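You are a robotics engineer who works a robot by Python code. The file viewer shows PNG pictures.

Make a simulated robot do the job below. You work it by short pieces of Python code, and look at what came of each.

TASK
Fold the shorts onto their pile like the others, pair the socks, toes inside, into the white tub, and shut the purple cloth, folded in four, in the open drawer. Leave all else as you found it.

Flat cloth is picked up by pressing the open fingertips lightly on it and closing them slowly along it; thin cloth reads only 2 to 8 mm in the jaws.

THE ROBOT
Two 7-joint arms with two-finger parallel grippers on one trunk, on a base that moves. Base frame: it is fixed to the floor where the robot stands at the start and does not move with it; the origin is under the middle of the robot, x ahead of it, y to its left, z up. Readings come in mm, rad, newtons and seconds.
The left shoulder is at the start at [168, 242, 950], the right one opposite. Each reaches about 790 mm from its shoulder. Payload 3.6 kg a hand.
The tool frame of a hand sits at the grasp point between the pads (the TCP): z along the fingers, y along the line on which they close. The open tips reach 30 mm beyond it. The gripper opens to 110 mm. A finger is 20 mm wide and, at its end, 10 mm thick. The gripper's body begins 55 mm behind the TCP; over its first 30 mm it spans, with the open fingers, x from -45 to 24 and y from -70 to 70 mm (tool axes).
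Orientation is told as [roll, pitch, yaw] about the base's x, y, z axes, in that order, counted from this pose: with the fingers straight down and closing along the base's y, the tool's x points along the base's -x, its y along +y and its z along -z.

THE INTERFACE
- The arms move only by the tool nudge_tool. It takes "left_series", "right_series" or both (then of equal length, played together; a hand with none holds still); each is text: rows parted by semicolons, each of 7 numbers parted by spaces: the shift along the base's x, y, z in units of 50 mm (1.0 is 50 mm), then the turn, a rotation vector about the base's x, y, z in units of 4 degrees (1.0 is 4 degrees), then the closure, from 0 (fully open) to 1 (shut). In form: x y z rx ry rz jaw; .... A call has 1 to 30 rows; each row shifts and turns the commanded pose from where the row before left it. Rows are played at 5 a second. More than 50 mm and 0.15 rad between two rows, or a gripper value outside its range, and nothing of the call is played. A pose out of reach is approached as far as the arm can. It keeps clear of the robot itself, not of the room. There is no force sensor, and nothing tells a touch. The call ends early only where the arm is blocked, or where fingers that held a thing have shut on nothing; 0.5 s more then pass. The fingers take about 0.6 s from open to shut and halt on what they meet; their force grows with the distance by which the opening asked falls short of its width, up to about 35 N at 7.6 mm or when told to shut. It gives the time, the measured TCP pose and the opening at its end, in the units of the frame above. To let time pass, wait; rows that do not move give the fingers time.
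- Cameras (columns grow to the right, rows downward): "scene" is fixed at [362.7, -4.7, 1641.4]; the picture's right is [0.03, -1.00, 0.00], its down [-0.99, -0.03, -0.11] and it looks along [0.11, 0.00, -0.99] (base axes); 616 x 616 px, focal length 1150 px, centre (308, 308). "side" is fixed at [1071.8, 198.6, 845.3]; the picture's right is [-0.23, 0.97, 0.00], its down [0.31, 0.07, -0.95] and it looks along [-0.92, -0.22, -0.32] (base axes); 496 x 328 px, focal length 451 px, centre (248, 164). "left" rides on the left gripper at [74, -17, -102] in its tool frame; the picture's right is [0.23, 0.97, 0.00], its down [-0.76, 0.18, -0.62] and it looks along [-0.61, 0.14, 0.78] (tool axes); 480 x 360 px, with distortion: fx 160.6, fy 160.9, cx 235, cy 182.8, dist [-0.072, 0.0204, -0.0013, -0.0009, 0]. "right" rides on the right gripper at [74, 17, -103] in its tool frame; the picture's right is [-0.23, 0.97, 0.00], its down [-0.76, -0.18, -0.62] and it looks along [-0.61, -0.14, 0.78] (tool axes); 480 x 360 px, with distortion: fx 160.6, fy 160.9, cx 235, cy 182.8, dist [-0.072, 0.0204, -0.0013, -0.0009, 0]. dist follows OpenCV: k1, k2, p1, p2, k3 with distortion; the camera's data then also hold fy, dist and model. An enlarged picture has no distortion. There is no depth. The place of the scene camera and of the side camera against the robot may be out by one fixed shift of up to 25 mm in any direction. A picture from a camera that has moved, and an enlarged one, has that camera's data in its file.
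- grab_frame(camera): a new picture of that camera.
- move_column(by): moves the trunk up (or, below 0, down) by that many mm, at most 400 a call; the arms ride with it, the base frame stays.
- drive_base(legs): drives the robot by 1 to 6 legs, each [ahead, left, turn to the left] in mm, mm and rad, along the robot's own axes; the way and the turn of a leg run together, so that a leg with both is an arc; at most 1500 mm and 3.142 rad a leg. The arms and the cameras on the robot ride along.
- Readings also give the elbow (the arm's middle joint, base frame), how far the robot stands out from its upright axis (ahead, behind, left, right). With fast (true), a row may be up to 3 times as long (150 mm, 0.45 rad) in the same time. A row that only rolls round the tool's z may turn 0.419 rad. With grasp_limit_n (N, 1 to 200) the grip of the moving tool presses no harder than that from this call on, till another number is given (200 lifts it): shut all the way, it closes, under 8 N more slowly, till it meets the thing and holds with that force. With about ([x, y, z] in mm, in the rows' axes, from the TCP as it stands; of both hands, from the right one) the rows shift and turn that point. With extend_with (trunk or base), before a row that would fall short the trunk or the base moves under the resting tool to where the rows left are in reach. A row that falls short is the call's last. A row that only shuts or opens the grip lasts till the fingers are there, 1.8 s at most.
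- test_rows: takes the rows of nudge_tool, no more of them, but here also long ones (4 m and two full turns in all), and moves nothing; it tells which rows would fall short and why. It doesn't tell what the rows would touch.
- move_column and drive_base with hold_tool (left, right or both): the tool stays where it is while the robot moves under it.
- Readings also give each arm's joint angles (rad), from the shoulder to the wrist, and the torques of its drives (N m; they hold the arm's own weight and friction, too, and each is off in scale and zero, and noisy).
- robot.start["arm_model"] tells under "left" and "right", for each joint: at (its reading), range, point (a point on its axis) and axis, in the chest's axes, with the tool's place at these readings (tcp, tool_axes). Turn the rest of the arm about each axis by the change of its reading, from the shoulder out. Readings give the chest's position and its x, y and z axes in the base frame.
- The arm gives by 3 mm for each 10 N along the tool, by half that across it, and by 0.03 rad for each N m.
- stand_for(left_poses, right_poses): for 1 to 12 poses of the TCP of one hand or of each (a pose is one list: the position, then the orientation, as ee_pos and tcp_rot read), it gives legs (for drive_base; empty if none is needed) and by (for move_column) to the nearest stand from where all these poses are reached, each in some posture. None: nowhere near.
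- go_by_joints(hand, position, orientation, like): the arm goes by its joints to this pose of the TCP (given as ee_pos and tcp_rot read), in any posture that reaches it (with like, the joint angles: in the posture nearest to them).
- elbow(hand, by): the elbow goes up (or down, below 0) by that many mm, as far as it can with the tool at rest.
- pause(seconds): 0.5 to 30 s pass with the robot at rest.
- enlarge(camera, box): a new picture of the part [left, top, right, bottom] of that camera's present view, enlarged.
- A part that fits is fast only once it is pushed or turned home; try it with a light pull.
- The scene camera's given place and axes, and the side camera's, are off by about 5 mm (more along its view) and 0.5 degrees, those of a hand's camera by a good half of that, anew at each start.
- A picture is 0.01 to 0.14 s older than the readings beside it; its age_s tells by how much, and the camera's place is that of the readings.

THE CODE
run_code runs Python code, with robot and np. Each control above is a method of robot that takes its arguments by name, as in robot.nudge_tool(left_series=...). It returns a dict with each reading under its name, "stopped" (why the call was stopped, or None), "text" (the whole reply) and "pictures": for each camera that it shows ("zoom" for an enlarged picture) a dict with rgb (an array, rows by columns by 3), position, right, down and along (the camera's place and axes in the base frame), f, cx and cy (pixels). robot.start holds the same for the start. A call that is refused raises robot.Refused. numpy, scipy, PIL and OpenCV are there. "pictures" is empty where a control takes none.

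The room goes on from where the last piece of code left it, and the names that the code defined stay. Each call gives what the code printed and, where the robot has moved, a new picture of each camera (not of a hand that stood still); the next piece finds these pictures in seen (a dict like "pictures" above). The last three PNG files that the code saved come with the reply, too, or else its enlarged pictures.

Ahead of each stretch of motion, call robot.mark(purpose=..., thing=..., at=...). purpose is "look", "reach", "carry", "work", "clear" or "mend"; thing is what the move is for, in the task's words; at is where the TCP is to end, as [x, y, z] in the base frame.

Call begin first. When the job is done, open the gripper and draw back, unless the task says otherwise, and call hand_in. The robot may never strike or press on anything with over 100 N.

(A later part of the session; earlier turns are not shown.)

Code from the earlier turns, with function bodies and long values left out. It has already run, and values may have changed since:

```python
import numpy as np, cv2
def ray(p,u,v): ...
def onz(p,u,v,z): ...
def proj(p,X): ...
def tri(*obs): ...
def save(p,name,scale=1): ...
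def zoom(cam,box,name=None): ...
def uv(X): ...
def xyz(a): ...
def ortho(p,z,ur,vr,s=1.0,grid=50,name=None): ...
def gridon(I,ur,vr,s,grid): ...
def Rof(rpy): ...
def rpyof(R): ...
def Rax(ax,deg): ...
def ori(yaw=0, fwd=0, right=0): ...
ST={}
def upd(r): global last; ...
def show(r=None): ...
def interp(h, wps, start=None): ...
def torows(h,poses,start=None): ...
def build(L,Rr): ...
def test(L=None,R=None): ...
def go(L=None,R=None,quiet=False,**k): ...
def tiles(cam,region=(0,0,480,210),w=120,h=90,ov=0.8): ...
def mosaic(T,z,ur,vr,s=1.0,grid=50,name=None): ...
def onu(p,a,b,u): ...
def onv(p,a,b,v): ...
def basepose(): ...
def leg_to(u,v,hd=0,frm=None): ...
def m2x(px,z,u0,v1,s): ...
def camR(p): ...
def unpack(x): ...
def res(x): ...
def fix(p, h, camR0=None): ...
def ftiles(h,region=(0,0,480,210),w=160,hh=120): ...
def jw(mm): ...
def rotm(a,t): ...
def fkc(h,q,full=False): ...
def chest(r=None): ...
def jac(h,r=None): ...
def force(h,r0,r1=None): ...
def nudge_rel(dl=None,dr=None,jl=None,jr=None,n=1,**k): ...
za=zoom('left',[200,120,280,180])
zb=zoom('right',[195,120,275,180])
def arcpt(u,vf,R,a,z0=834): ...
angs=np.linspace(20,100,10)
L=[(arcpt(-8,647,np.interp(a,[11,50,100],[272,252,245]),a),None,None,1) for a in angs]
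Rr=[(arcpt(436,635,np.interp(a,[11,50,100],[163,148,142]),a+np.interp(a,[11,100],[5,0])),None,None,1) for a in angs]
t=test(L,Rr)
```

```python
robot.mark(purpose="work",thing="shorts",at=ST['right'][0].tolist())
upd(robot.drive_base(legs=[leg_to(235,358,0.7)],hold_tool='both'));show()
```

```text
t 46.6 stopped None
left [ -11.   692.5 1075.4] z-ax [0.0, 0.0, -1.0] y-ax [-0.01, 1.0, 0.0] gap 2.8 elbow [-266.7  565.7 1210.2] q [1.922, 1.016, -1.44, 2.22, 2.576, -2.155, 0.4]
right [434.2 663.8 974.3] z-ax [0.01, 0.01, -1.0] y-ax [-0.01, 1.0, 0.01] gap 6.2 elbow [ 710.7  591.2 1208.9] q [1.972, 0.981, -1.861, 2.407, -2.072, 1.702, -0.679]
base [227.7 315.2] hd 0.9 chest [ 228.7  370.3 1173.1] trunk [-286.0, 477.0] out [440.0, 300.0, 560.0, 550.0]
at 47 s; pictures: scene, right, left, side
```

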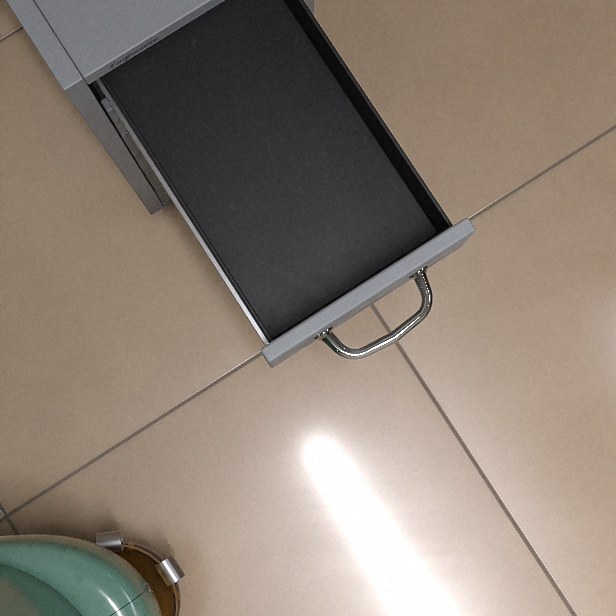

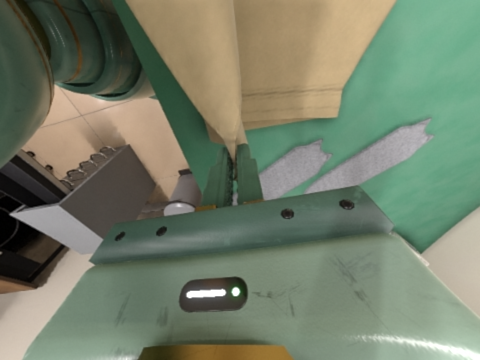

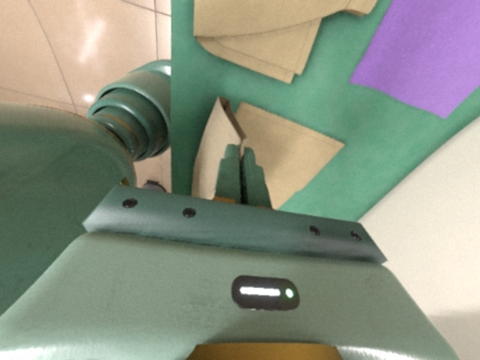

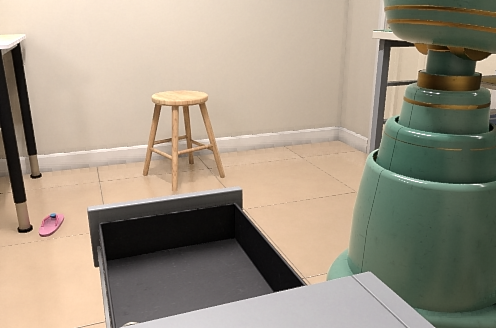

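```python
print(last['text'])
TL9=ftiles('left',(160,60,400,200));TR9=ftiles('right',(160,40,400,180))
mosaic(TL9,812,(-100,200),(600,1050),2,25,'a.png');mosaic(TR9,816,(300,600),(550,950),2,25,'b.png');
def tip2tcp(tip,R): return uv(xyz(tip)-30*R[:,2])
def foldpath(h,tip_end,vf,tilt,n=10,yaw=-90):
    p,R=ST[h];t0=uv(p+30*R[:,2]);e=np.array(tip_end,float)
    a0=np.arctan2(t0[2]-804,t0[1]-vf);a1=np.arctan2(e[2]-804,e[1]-vf);r0_=np.hypot(t0[2]-804,t0[1]-vf);r1=np.hypot(e[2]-804,e[1]-vf)
    out=[]
    for s in np.linspace(0,1,n+1)[1:]:
        a=a0+(a1-a0)*s;r_=r0_+(r1-r0_)*s**1.5
        Q=ori(yaw,tilt*s)
        out.append((tip2tcp((t0[0]+(e[0]-t0[0])*s,vf+r_*np.cos(a),804+r_*np.sin(a)),Q),Q,None,1))
    return out
L=foldpath('left',(22,925,824),660,-10);Rr=foldpath('right',(447,775,826),630,-30)
print([round(float(np.linalg.norm(np.array(a[0])-b[0]))) for a,b in zip(L,Rr)])
test(L,Rr);
```

```text
time: 46.6
left_ee_pos: [-399.3, 565.9, 1075.4]
left_tcp_rot: [0.004, -0.005, 0.608]
left_finger_gap: 2.8
left_joint angles: [1.922, 1.016, -1.44, 2.22, 2.576, -2.155, 0.4]
left_joint torques: [9.75, -0.98, 6.92, -1.88, 0.04, -0.09, 0.05]
left_elbow: [-539.1, 317.0, 1210.2]
right_ee_pos: [-15.4, 793.0, 974.3]
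right_tcp_rot: [0.006, -0.007, 0.611]
right_finger_gap: 6.2
right_joint angles: [1.972, 0.981, -1.861, 2.407, -2.072, 1.702, -0.679]
right_joint torques: [11.95, -0.58, 6.29, 1.2, -0.09, -0.08, -0.05]
right_elbow: [253.9, 888.9, 1208.9]
trunk travel left (down, up): [-286.0, 477.0]
robot x, y, heading: [10.5, 388.7, 2.185]
stands out: [440.0, 300.0, 560.0, 550.0]
chest position: [-19.8, 434.8, 1173.1]
chest axes: [[-0.5702, 0.8057, -0.1603], [-0.8162, -0.5777, -0.0001], [-0.0927, 0.1308, 0.9871]]
cut short: leg 1
[456, 456, 455, 454, 453, 452, 451, 450, 449, 448]
every row is in reach
at 47 s; pictures: scene, side, a.png, b.png
```

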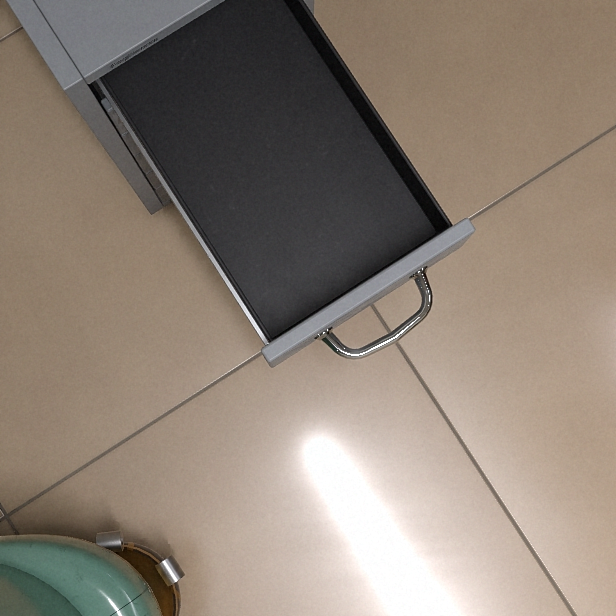

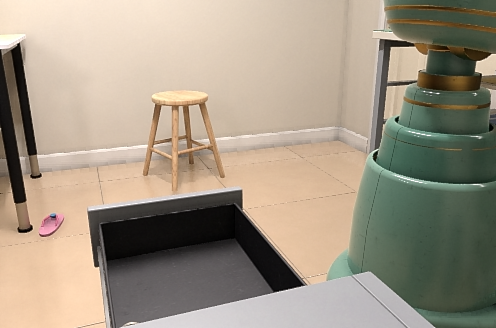

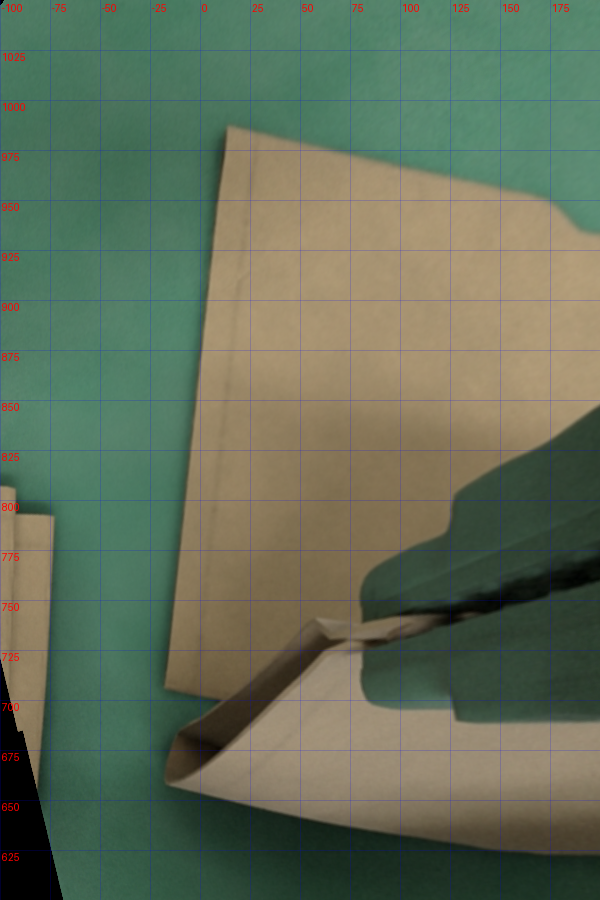

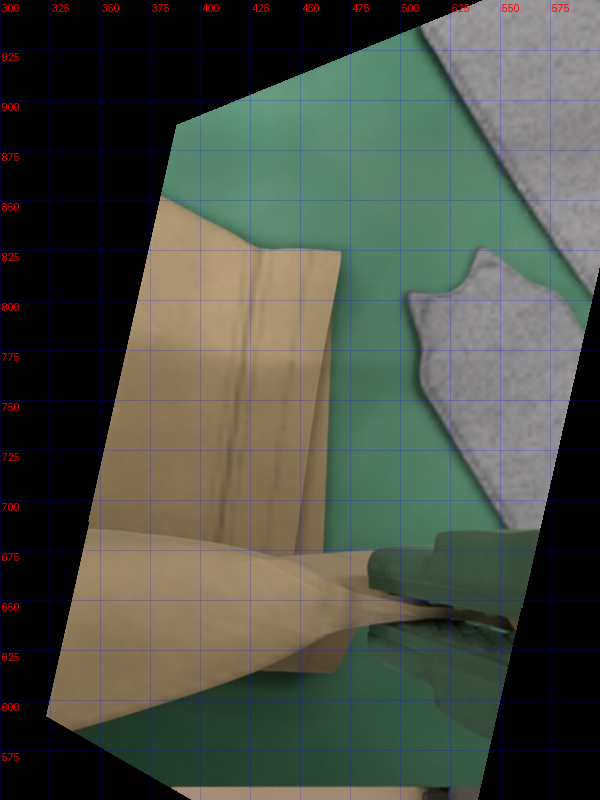

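```python
L=foldpath('left',(24,932,824),660,-8);Rr=foldpath('right',(449,777,826),630,-30)
t=test(L,Rr)
if 'every row' in t['text']:
    robot.mark(purpose="work",thing="shorts",at=xyz(Rr[-1][0]).tolist())
    go(L,Rr)
    za=zoom('left',[120,60,360,240]);zb=zoom('right',[120,60,360,240]);save(za,'a.png',2);save(zb,'b.png',2)
```

```text
every row is in reach
t 50.1 stopped None
left [ 23.9 936.  854. ] z-ax [-0.0, -0.14, -0.99] y-ax [0.0, 0.99, -0.14] gap 2.8 elbow [ -51.8  685.4 1089. ] q [1.445, 0.197, -1.328, 0.595, 1.922, -1.908, -0.595]
right [449.  792.  851.3] z-ax [-0.0, -0.5, -0.87] y-ax [-0.0, 0.87, -0.5] gap 6.0 elbow [ 603.5  675.3 1140. ] q [1.669, 0.545, -1.997, 1.278, -1.719, 1.841, -1.499]
base [227.7 315. ] hd 0.9 chest [ 228.8  370.6 1173.1] trunk [-286.0, 477.0] out [710.0, 300.0, 340.0, 460.0]
at 50 s; pictures: scene, right, left, side, a.png, b.png
```

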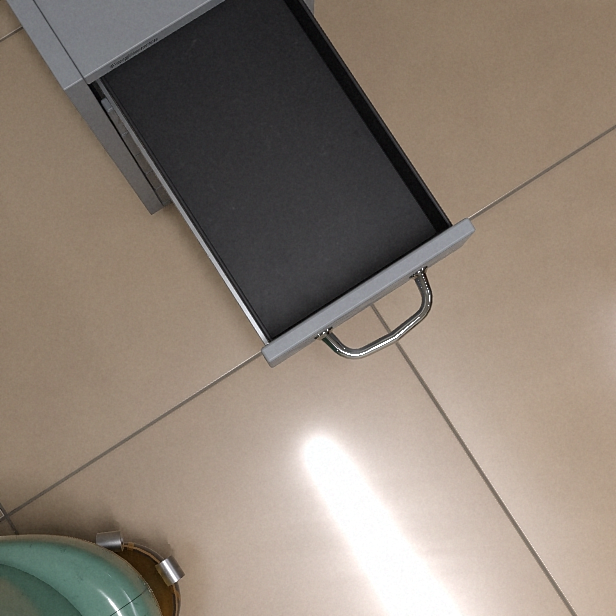

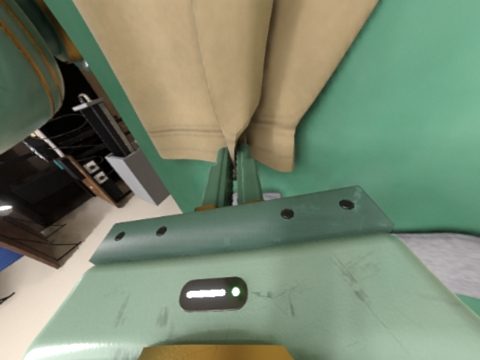

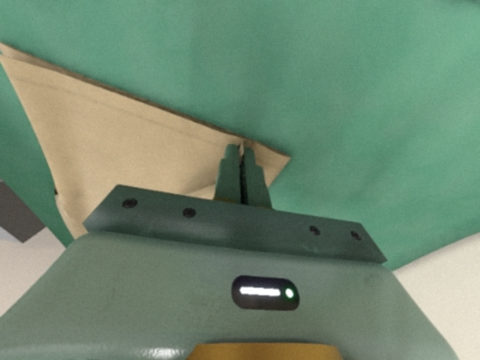

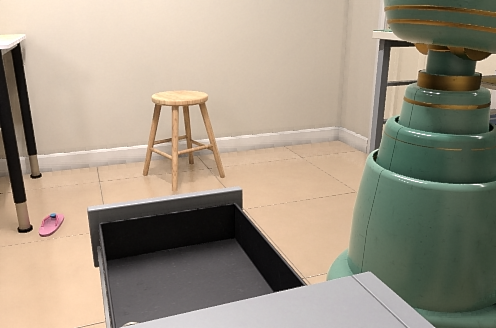

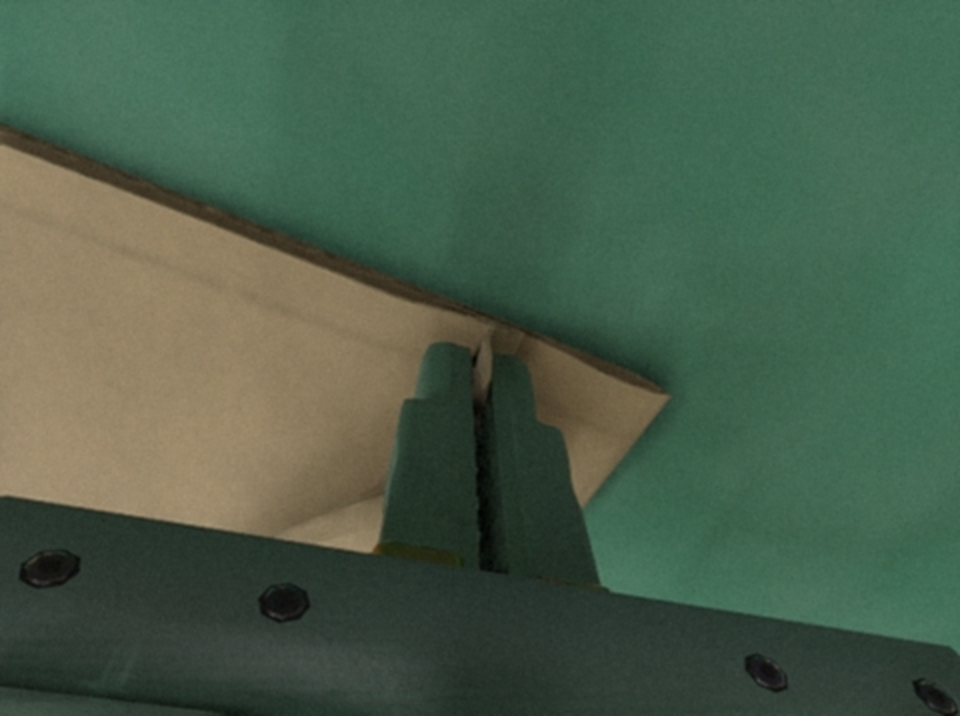

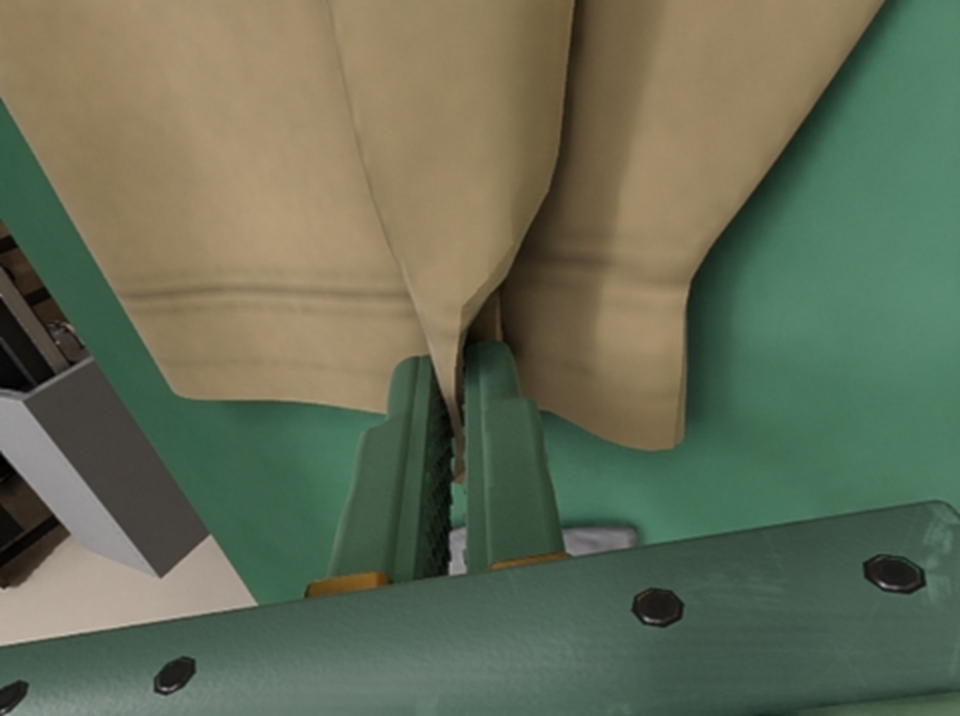

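```python
za=zoom('right',[80,0,400,240]);zb=zoom('left',[0,40,320,280]);save(za,'a.png',2.5);save(zb,'b.png',2.5)
TRa=ftiles('right',(0,0,480,210));mosaic(TRa,820,(300,600),(550,950),2.5,25,'c.png');
```

```text
at 50 s; pictures: a.png, b.png, c.png
```

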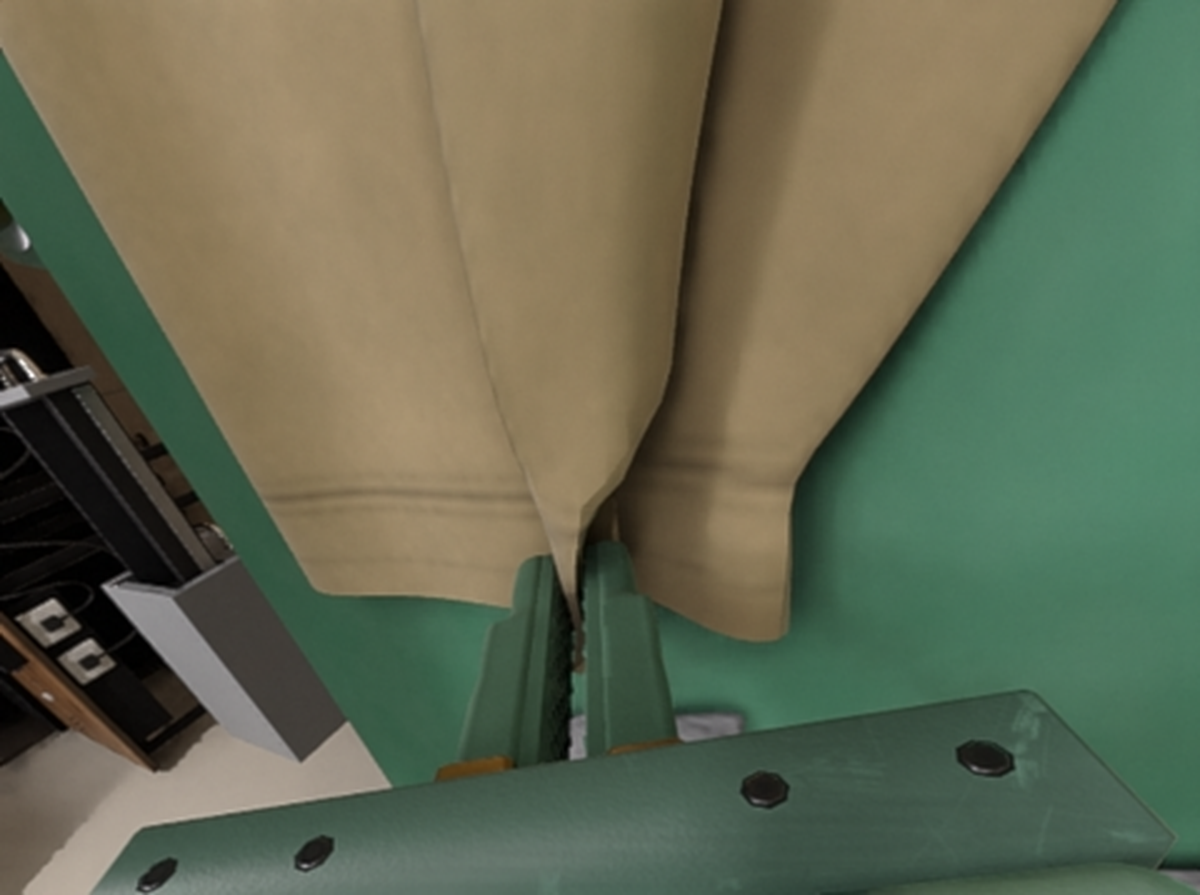

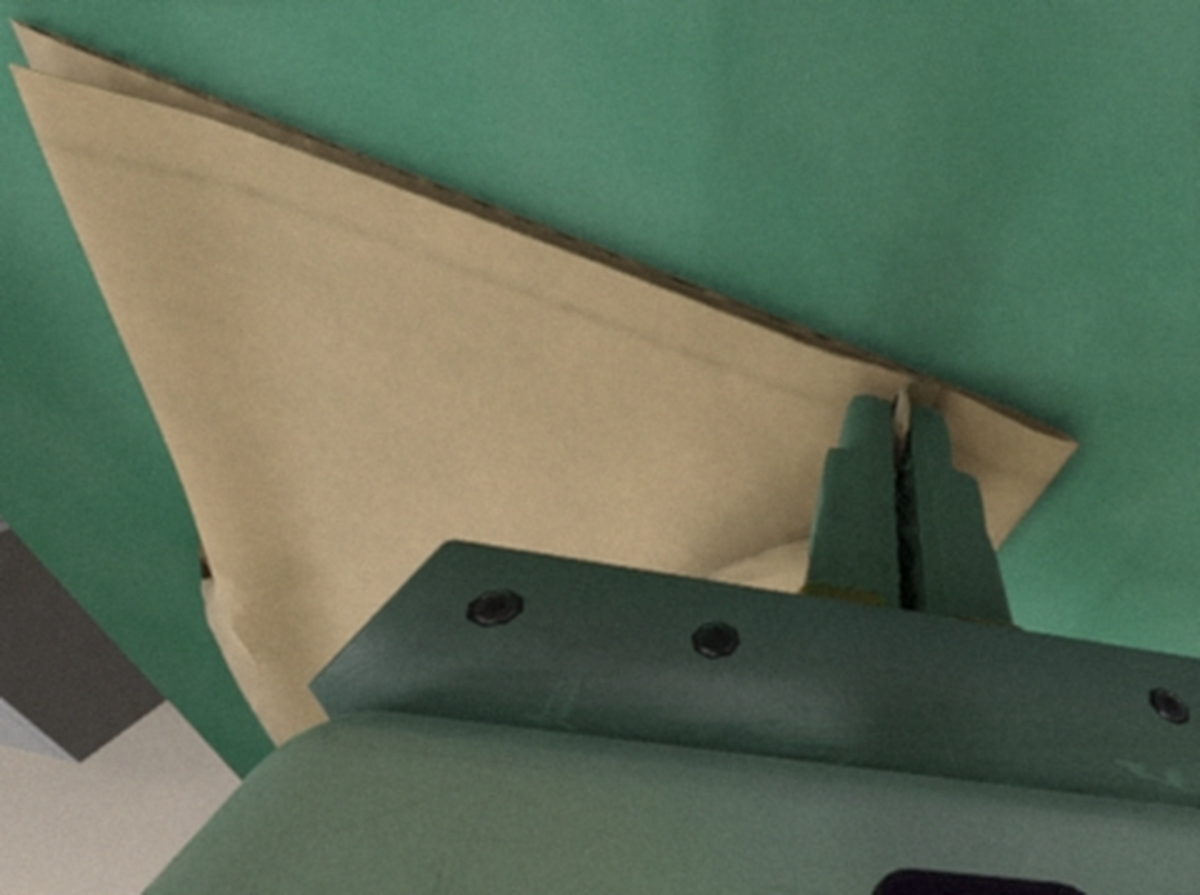

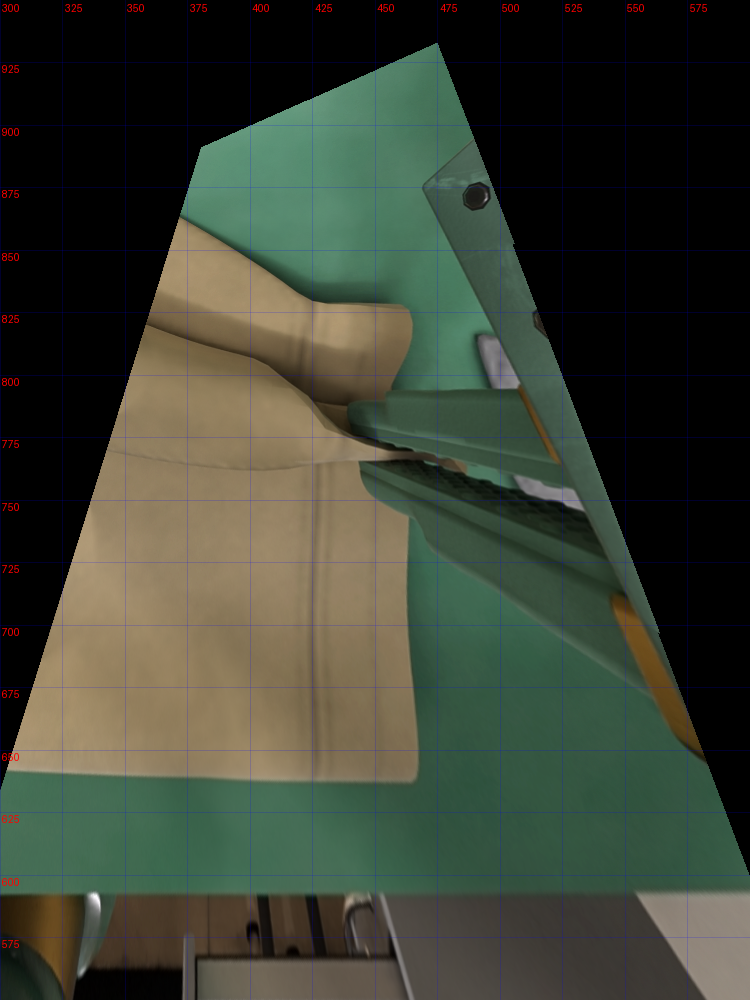

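```python
Ql=ori(-90,4);Ql2=ori(-90,18);Qr=ori(-90,-15);Qr2=ori(-90,-5)
L=[(tip2tcp((26,956,826),Ql),Ql,jw(46),4),(tip2tcp((31,1005,838),Ql2),Ql2,None,5)]
Rr=[(tip2tcp((450,800,828),Qr),Qr,jw(46),4),(tip2tcp((452,850,834),Qr2),Qr2,None,5)]
t=test(L,Rr)
if 'every row' in t['text']:
    robot.mark(purpose="clear",thing="shorts",at=xyz(Rr[-1][0]).tolist())
    go(L,Rr)
    za=zoom('left',[40,20,360,260]);zb=zoom('right',[40,0,360,240]);save(za,'a.png',2);save(zb,'b.png',2)
```

```text
every row is in reach
t 52.7 stopped None
left [ 31.8 996.2 866.2] z-ax [0.0, 0.31, -0.95] y-ax [0.0, 0.95, 0.31] gap 45.8 elbow [ -89.   677.1 1082. ] q [1.417, 0.318, -1.337, 0.885, 1.506, -1.44, -0.597]
right [452.1 852.7 864.3] z-ax [0.0, -0.09, -1.0] y-ax [0.0, 1.0, -0.09] gap 46.1 elbow [ 629.5  663.7 1154.1] q [1.707, 0.637, -1.913, 1.442, -1.922, 1.52, -1.211]
base [227.7 315. ] hd 0.9 chest [ 228.8  370.6 1173.1] trunk [-286.0, 477.0] out [730.0, 300.0, 380.0, 480.0]
at 53 s; pictures: scene, right, left, side, a.png, b.png
```

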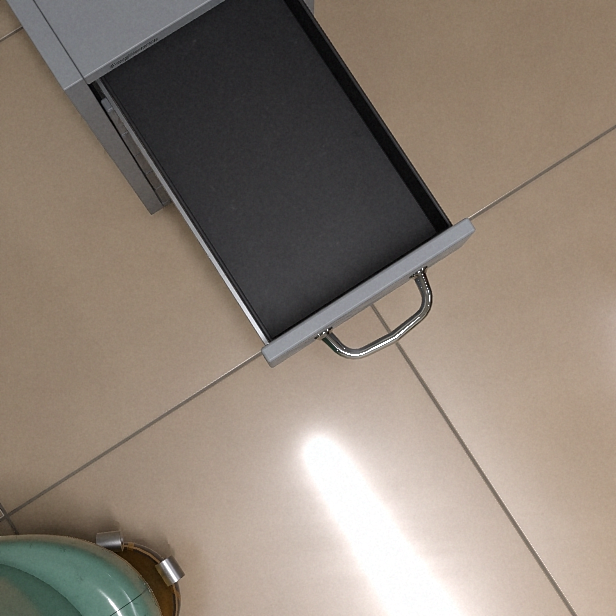

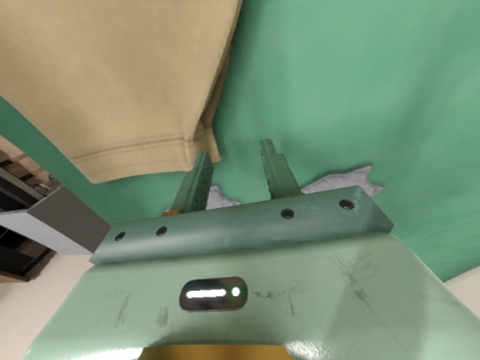

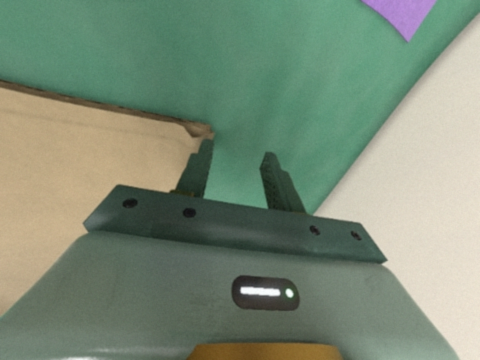

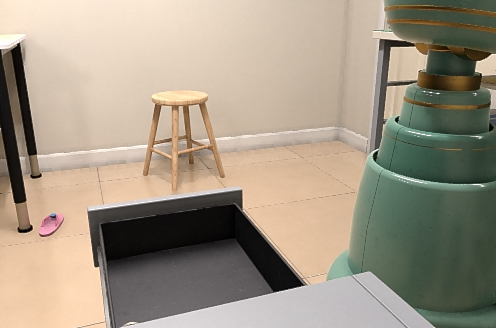

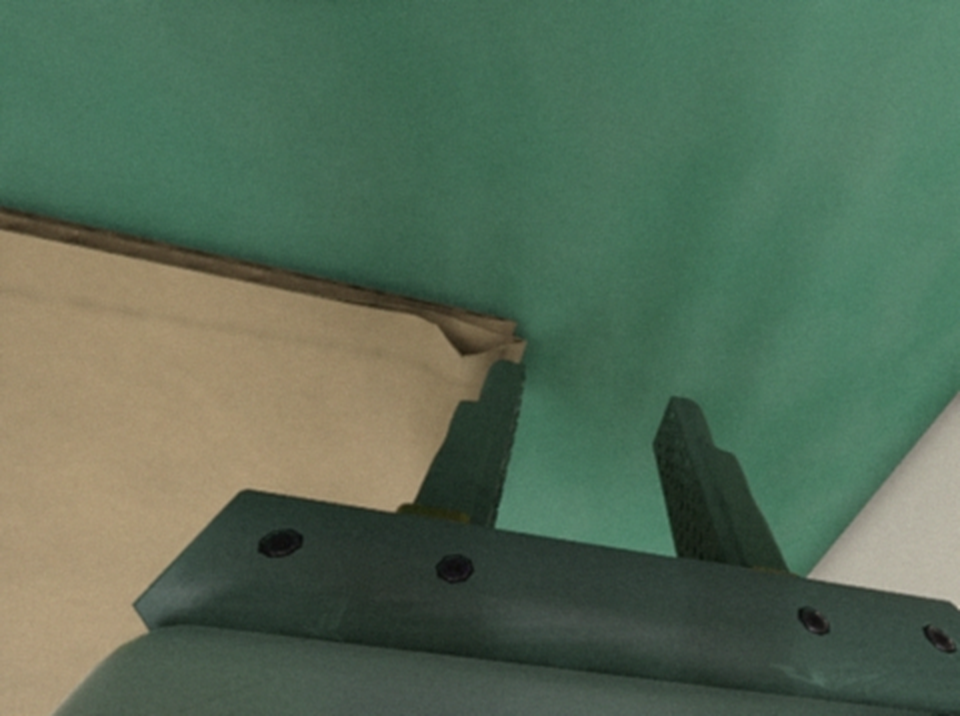

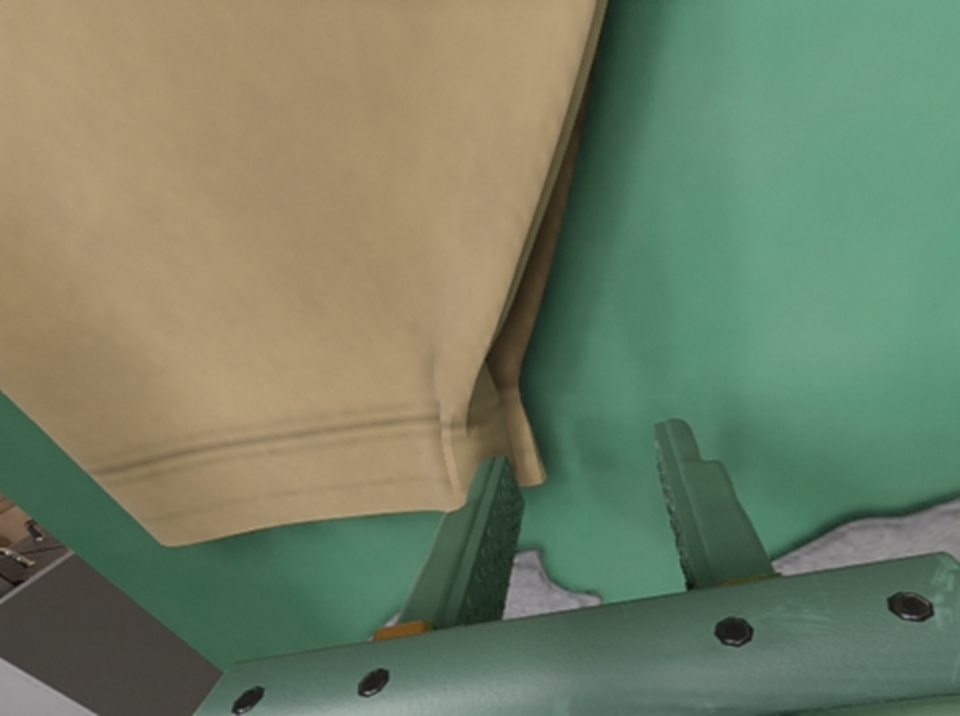

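```python
def oriy(yaw,fwd=0,right=0): return ori(yaw,fwd,right)
L=[((90,930,950),ori(-70,12),jw(56),4),((300,730,960),ori(-25),None,7),((440,650,900),ori(0),None,4)]
Rr=[((455,850,940),ori(-110),jw(56),4),((450,820,950),ori(-160),None,7),((448,805,900),ori(-180),None,4)]
test(L,Rr)
def pair(c,ang,half=78,fwd=0):
    d=np.array([np.sin(np.radians(ang)),np.cos(np.radians(ang)),0])*half
    Ql,Qr=ori(-ang,fwd),ori(-180-ang,fwd)
    return (tip2tcp(np.array(c)-d,Ql),Ql),(tip2tcp(np.array(c)+d,Qr),Qr)
seq=[((445,725,805),0,0),((350,720,1000),0,0),((230,700,1260),0,0),((210,720,1270),45,0),((180,800,1290),90,25)]
L2=list(L);R2=list(Rr);L2=[(a,b,c_,1) for a,b,c_,n in L2];R2=[(a,b,c_,1) for a,b,c_,n in R2]
for c_,a,f in seq:
    l,r_=pair(c_,a,fwd=f);L2.append((*l,None,2));R2.append((*r_,None,2))
test(L2,R2);
```

```text
left hand would fall short: row 15 (row 15: joint 2 at its end (1 is at the shoulder); short by 21.0 mm and 0.052 rad; no clear posture reaches the last pose from here; it does with the base -71.0 mm ahead and -71.0 to the left; it does with the tool turned by [0.14, -0.209, 0.0] rad about the base axes; with extend_with the robot looks for a place from which the rows are in reach)
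left hand would fall short: row 3, 4, 5, 6, 9, 10, 11, 12, 13 (row 3: joint 2 at its end (1 is at the shoulder); short by 21.0 mm and 0.052 rad; another posture of the arm reaches the last pose; with extend_with the robot looks for a place from which the rows are in reach)
at 53 s; pictures: scene, side
```

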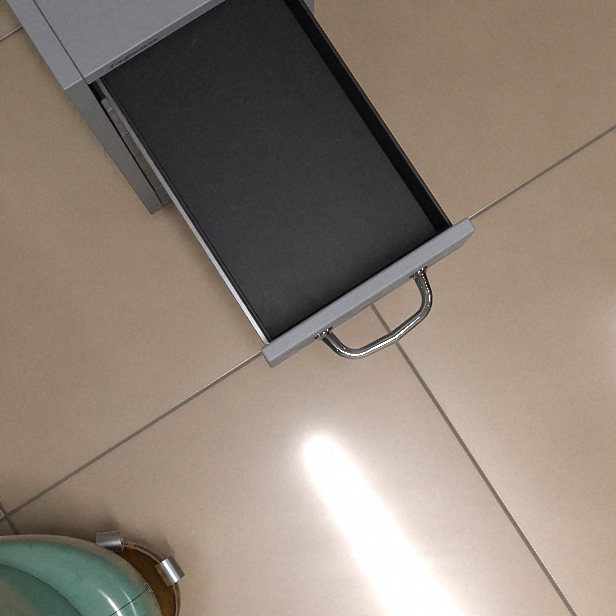

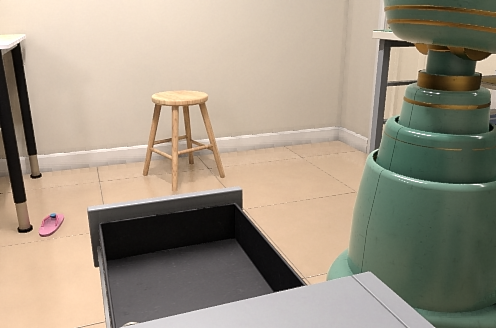

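```python
def shifted(W,base,dz=0):
    (bu,bv),h=basepose();d=np.array([bu-base[0],bv-base[1],-dz])
    return [(None if w[0] is None else np.array(w[0])+d,)+tuple(w[1:]) for w in W]
def pairs(seq,n=2,half=78):
    A,B=[],[]
    for c_,a,f in seq:
        l,r_=pair(c_,a,half,f);A.append((*l,None,n));B.append((*r_,None,n))
    return A,B
base=(345,265)
pre_l=[((300,800,1000),ori(-45),None,1)];pre_r=[((450,820,1000),ori(-140),None,1)]
for top in (1260,1100):
    A,B=pairs([((445,725,870),0,0),((445,725,805),0,0),((380,720,1000),0,0),((330,710,top),0,0),((320,730,top),45,0),((290,800,top+20),90,25)])
    test(shifted(pre_l+A,base),shifted(pre_r+B,base))
```

```text
left hand would fall short: row 9, 10, 11, 12, 13 (row 9: joint 5 at its end (1 is at the shoulder); short by 88.0 mm and 0.017 rad; another posture of the arm reaches the last pose; with extend_with the robot looks for a place from which the rows are in reach)
every row is in reach
at 53 s; pictures: scene, side
```

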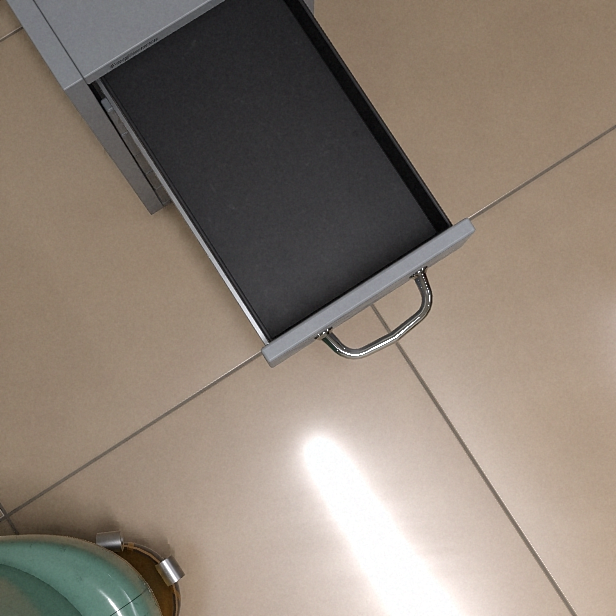

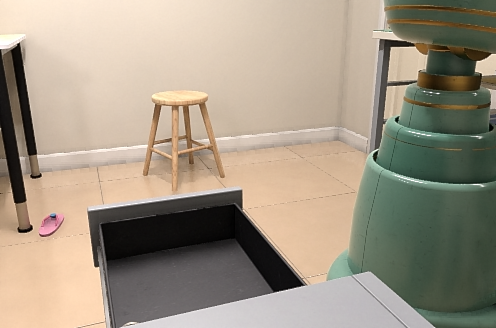

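```python
L=[((70,950,950),ori(-75,12),jw(56),3),((325,705,965),ori(0),None,10)]
Rr=[((440,855,945),ori(-105),jw(56),3),((333,865,965),ori(-180),None,10)]
t=test(L,Rr)
if 'every row' in t['text']:
    robot.mark(purpose="reach",thing="shorts",at=xyz((448,805,965)).tolist())
    go(L,Rr,quiet=True)
    upd(robot.drive_base(legs=[leg_to(345,262,0)]));show()
    TLb=ftiles('left',(0,0,480,210));TRb=ftiles('right',(0,0,480,210))
    mosaic(TLb,815,(0,650),(520,1000),2,25,'a.png');mosaic(TRb,815,(0,650),(520,1000),2,25,'b.png');
```

```text
every row is in reach
t 57.4 stopped None
left [448.2 650.5 964.6] z-ax [-0.0, -0.0, -1.0] y-ax [-1.0, 0.01, 0.0] gap 55.9 elbow [ 162.7  642.9 1196. ] q [1.827, -0.091, -1.714, 1.576, 2.189, -1.705, 2.159]
right [459.7 810.9 964.7] z-ax [0.0, -0.0, -1.0] y-ax [1.0, -0.01, 0.0] gap 56.0 elbow [ 688.3  634.4 1181.1] q [1.78, 0.414, -1.695, 1.433, -2.065, 1.78, 0.468]
base [349.9 259.1] hd -0.0 chest [ 347.1  318.2 1173.4] trunk [-287.0, 476.0] out [650.0, 320.0, 300.0, 410.0]
at 57 s; pictures: scene, right, left, side, a.png, b.png
```

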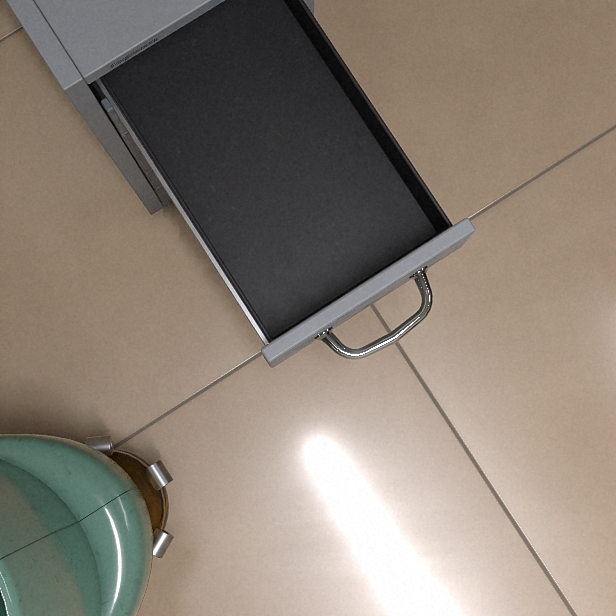

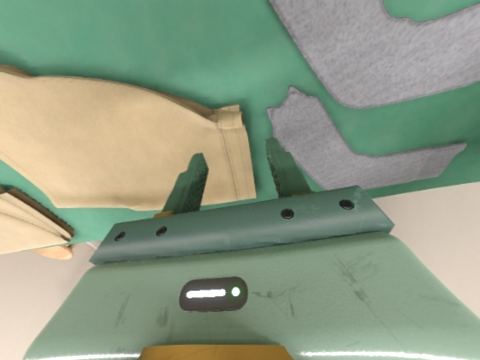

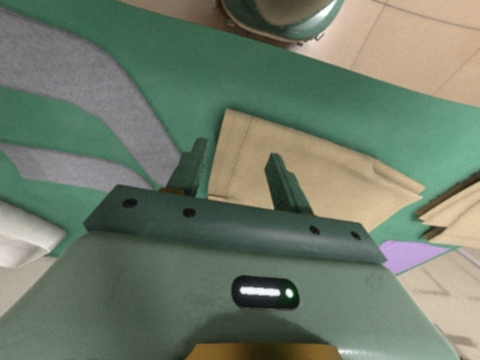

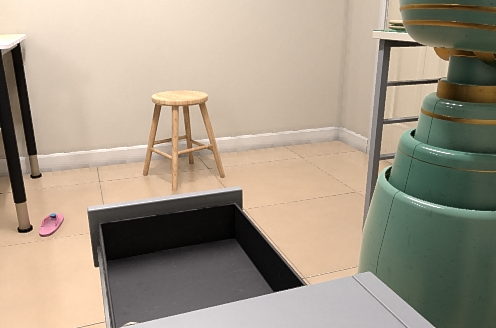

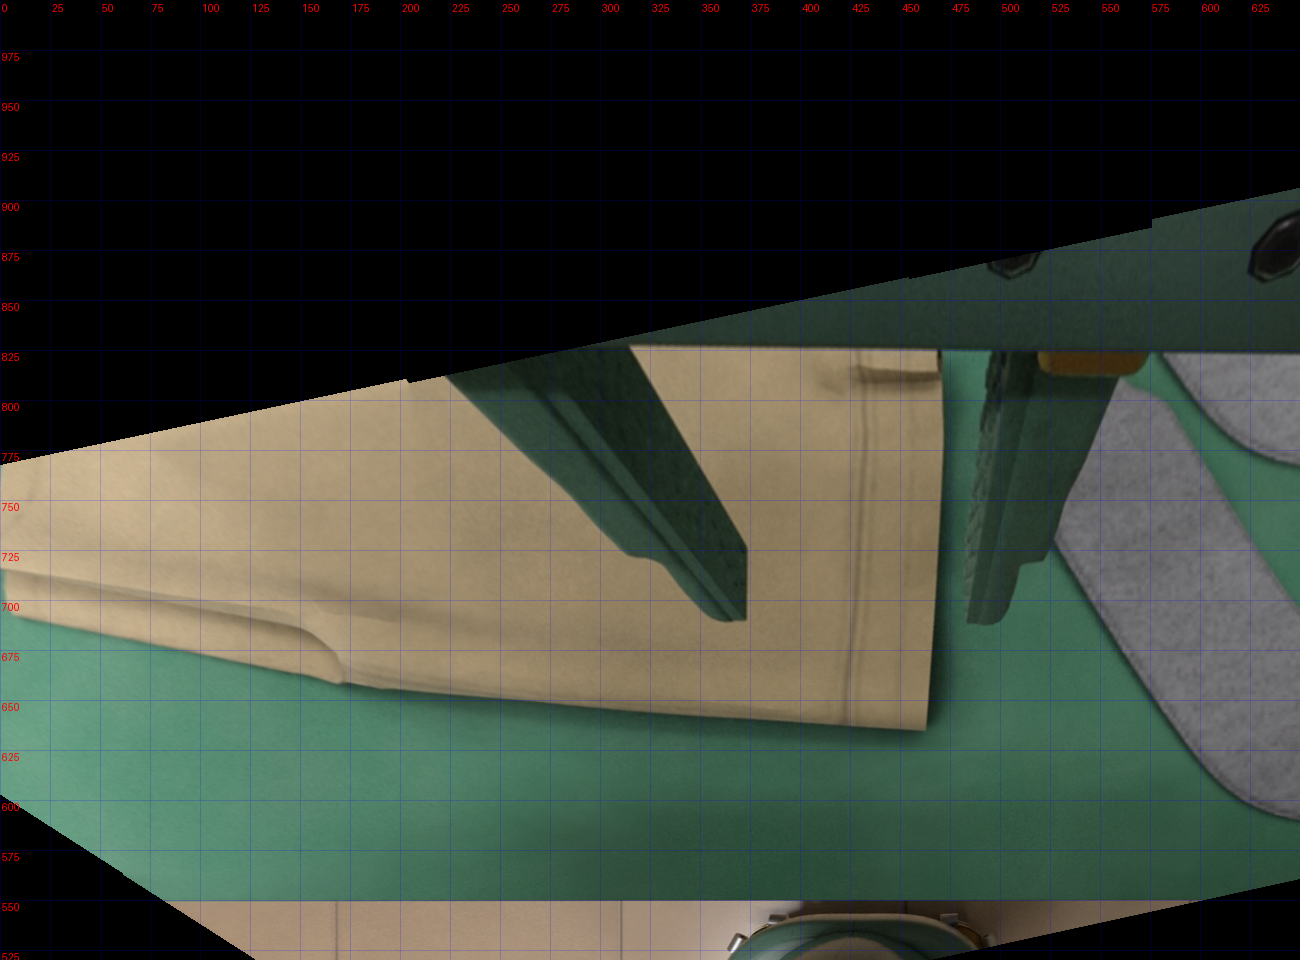

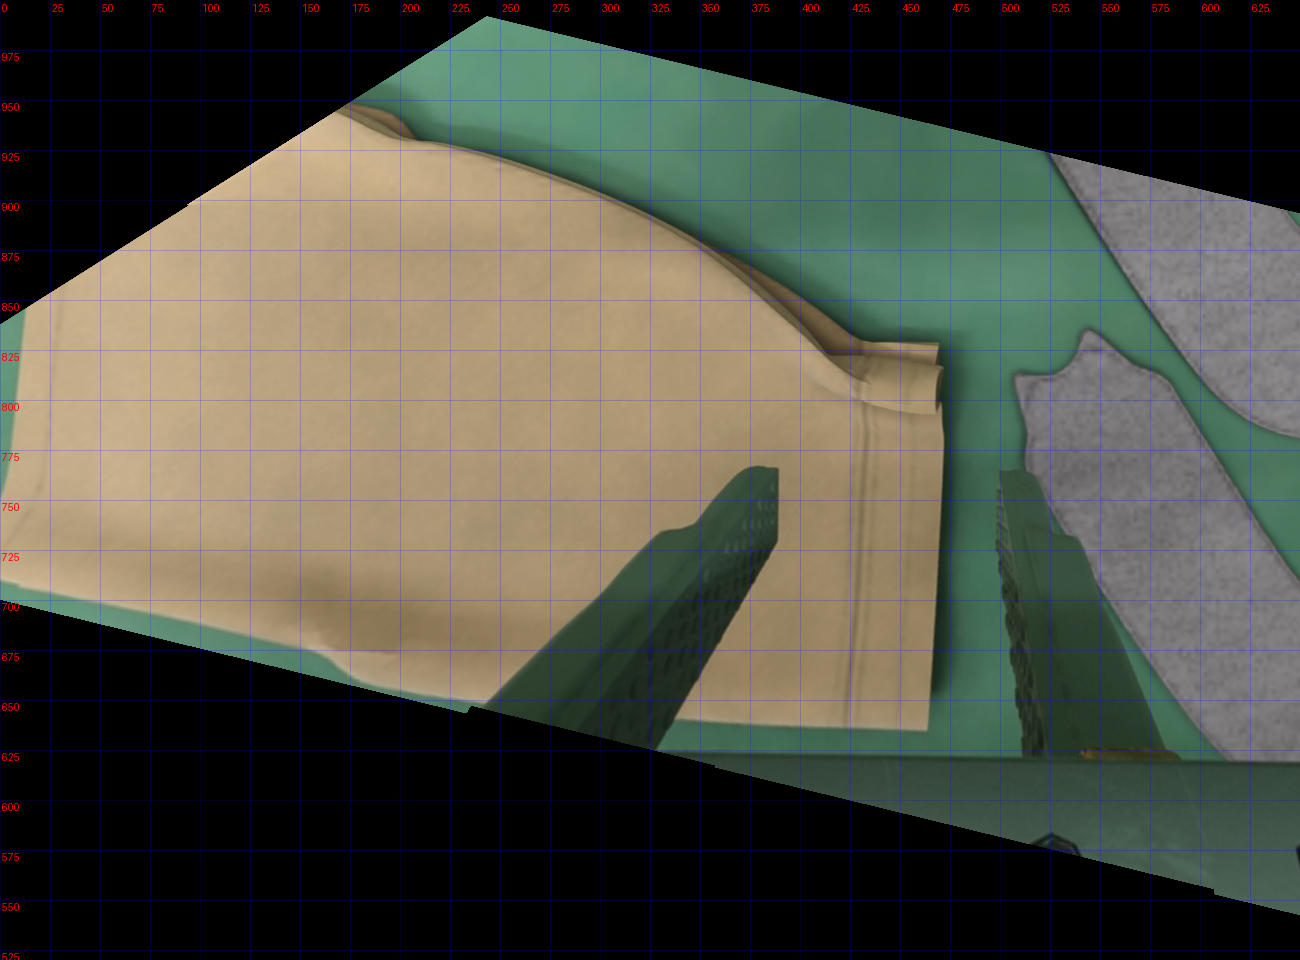

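```python
Ql=ori(-3,0,-3);Qr=ori(-183,0,-3)
L=[((439,660,875),Ql,jw(66),3),((439,660,845),None,None,2),((439,660,838),None,None,1)]
Rr=[((445,794,875),Qr,jw(66),3),((445,794,845),None,None,2),((445,794,839),None,None,1)]
t=test(L,Rr)
if 'every row' in t['text']:
    robot.mark(purpose="reach",thing="shorts",at=xyz((445,794,834)).tolist())
    go(L,Rr)
    za=zoom('left',[150,90,330,225]);zb=zoom('right',[150,90,330,225]);save(za,'a.png',2);save(zb,'b.png',2)
```

```text
every row is in reach
t 59.1 stopped None
left [439.9 659.4 838.3] z-ax [-0.06, 0.0, -1.0] y-ax [-1.0, 0.05, 0.06] gap 65.8 elbow [ 174.7  637.4 1114.9] q [1.576, -0.133, -1.868, 1.426, 1.922, -1.59, 2.019]
right [444.8 793.5 839.6] z-ax [-0.05, -0.0, -1.0] y-ax [1.0, -0.05, -0.05] gap 65.9 elbow [ 680.7  628.9 1102.9] q [1.515, 0.391, -1.698, 1.401, -2.157, 1.532, 0.635]
base [349.8 259.2] hd -0.0 chest [ 347.5  317.6 1173.6] trunk [-287.0, 476.0] out [640.0, 320.0, 300.0, 400.0]
at 59 s; pictures: scene, right, left, side, a.png, b.png
```

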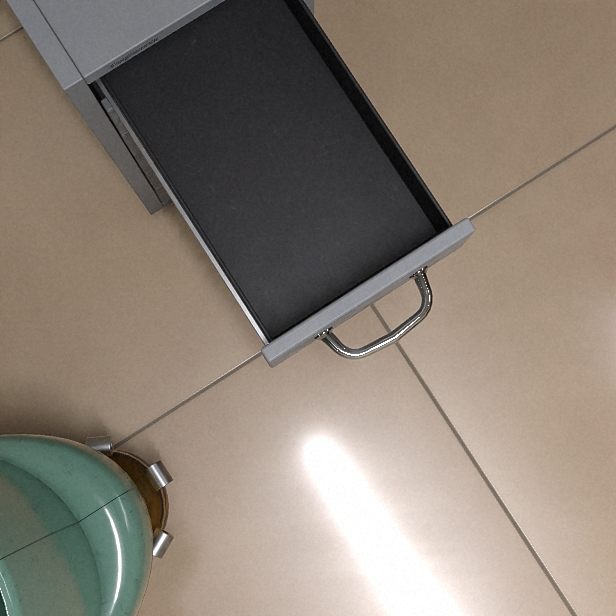

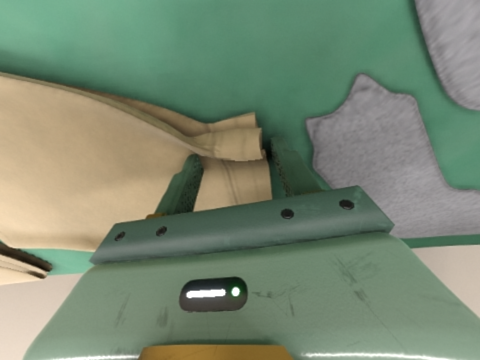

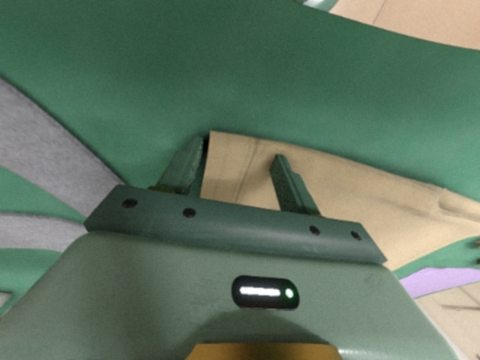

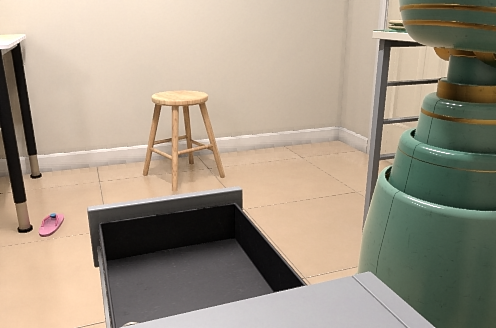

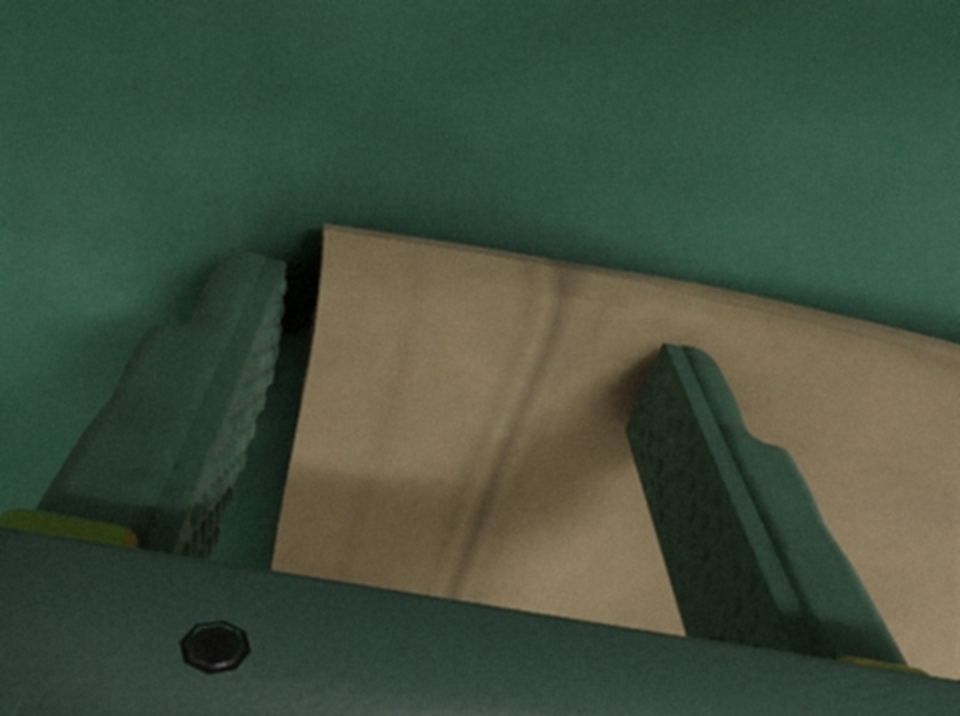

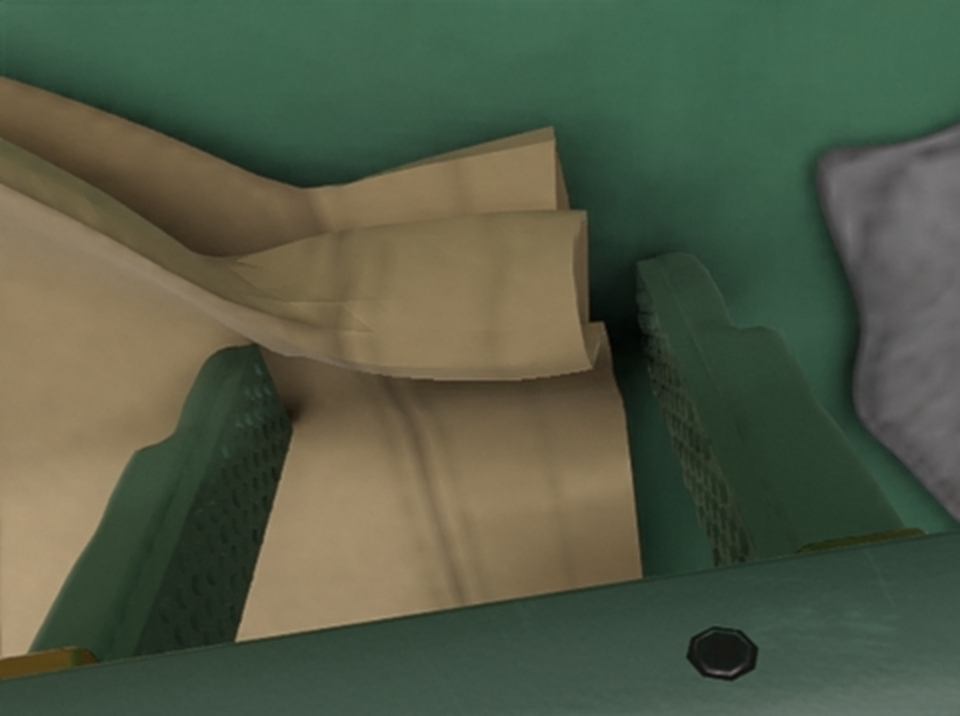

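```python
r0=last;p0={h:uv(ST[h][0]) for h in ST}
nudge_rel((0,0,-4),(0,-2,-4),quiet=True)
for h in ST: print(h,uv(ST[h][0]),uv(ST[h][0])-p0[h],force(h,r0))
```

```text
left [439.5 659.8 835.7] [-0.4  0.4 -2.6] [-0.3  0.1  3.6]
right [445.1 791.6 836.5] [ 0.2 -2.  -3.1] [ 2.2 -1.   4.9]
at 60 s; pictures: scene, right, side
```

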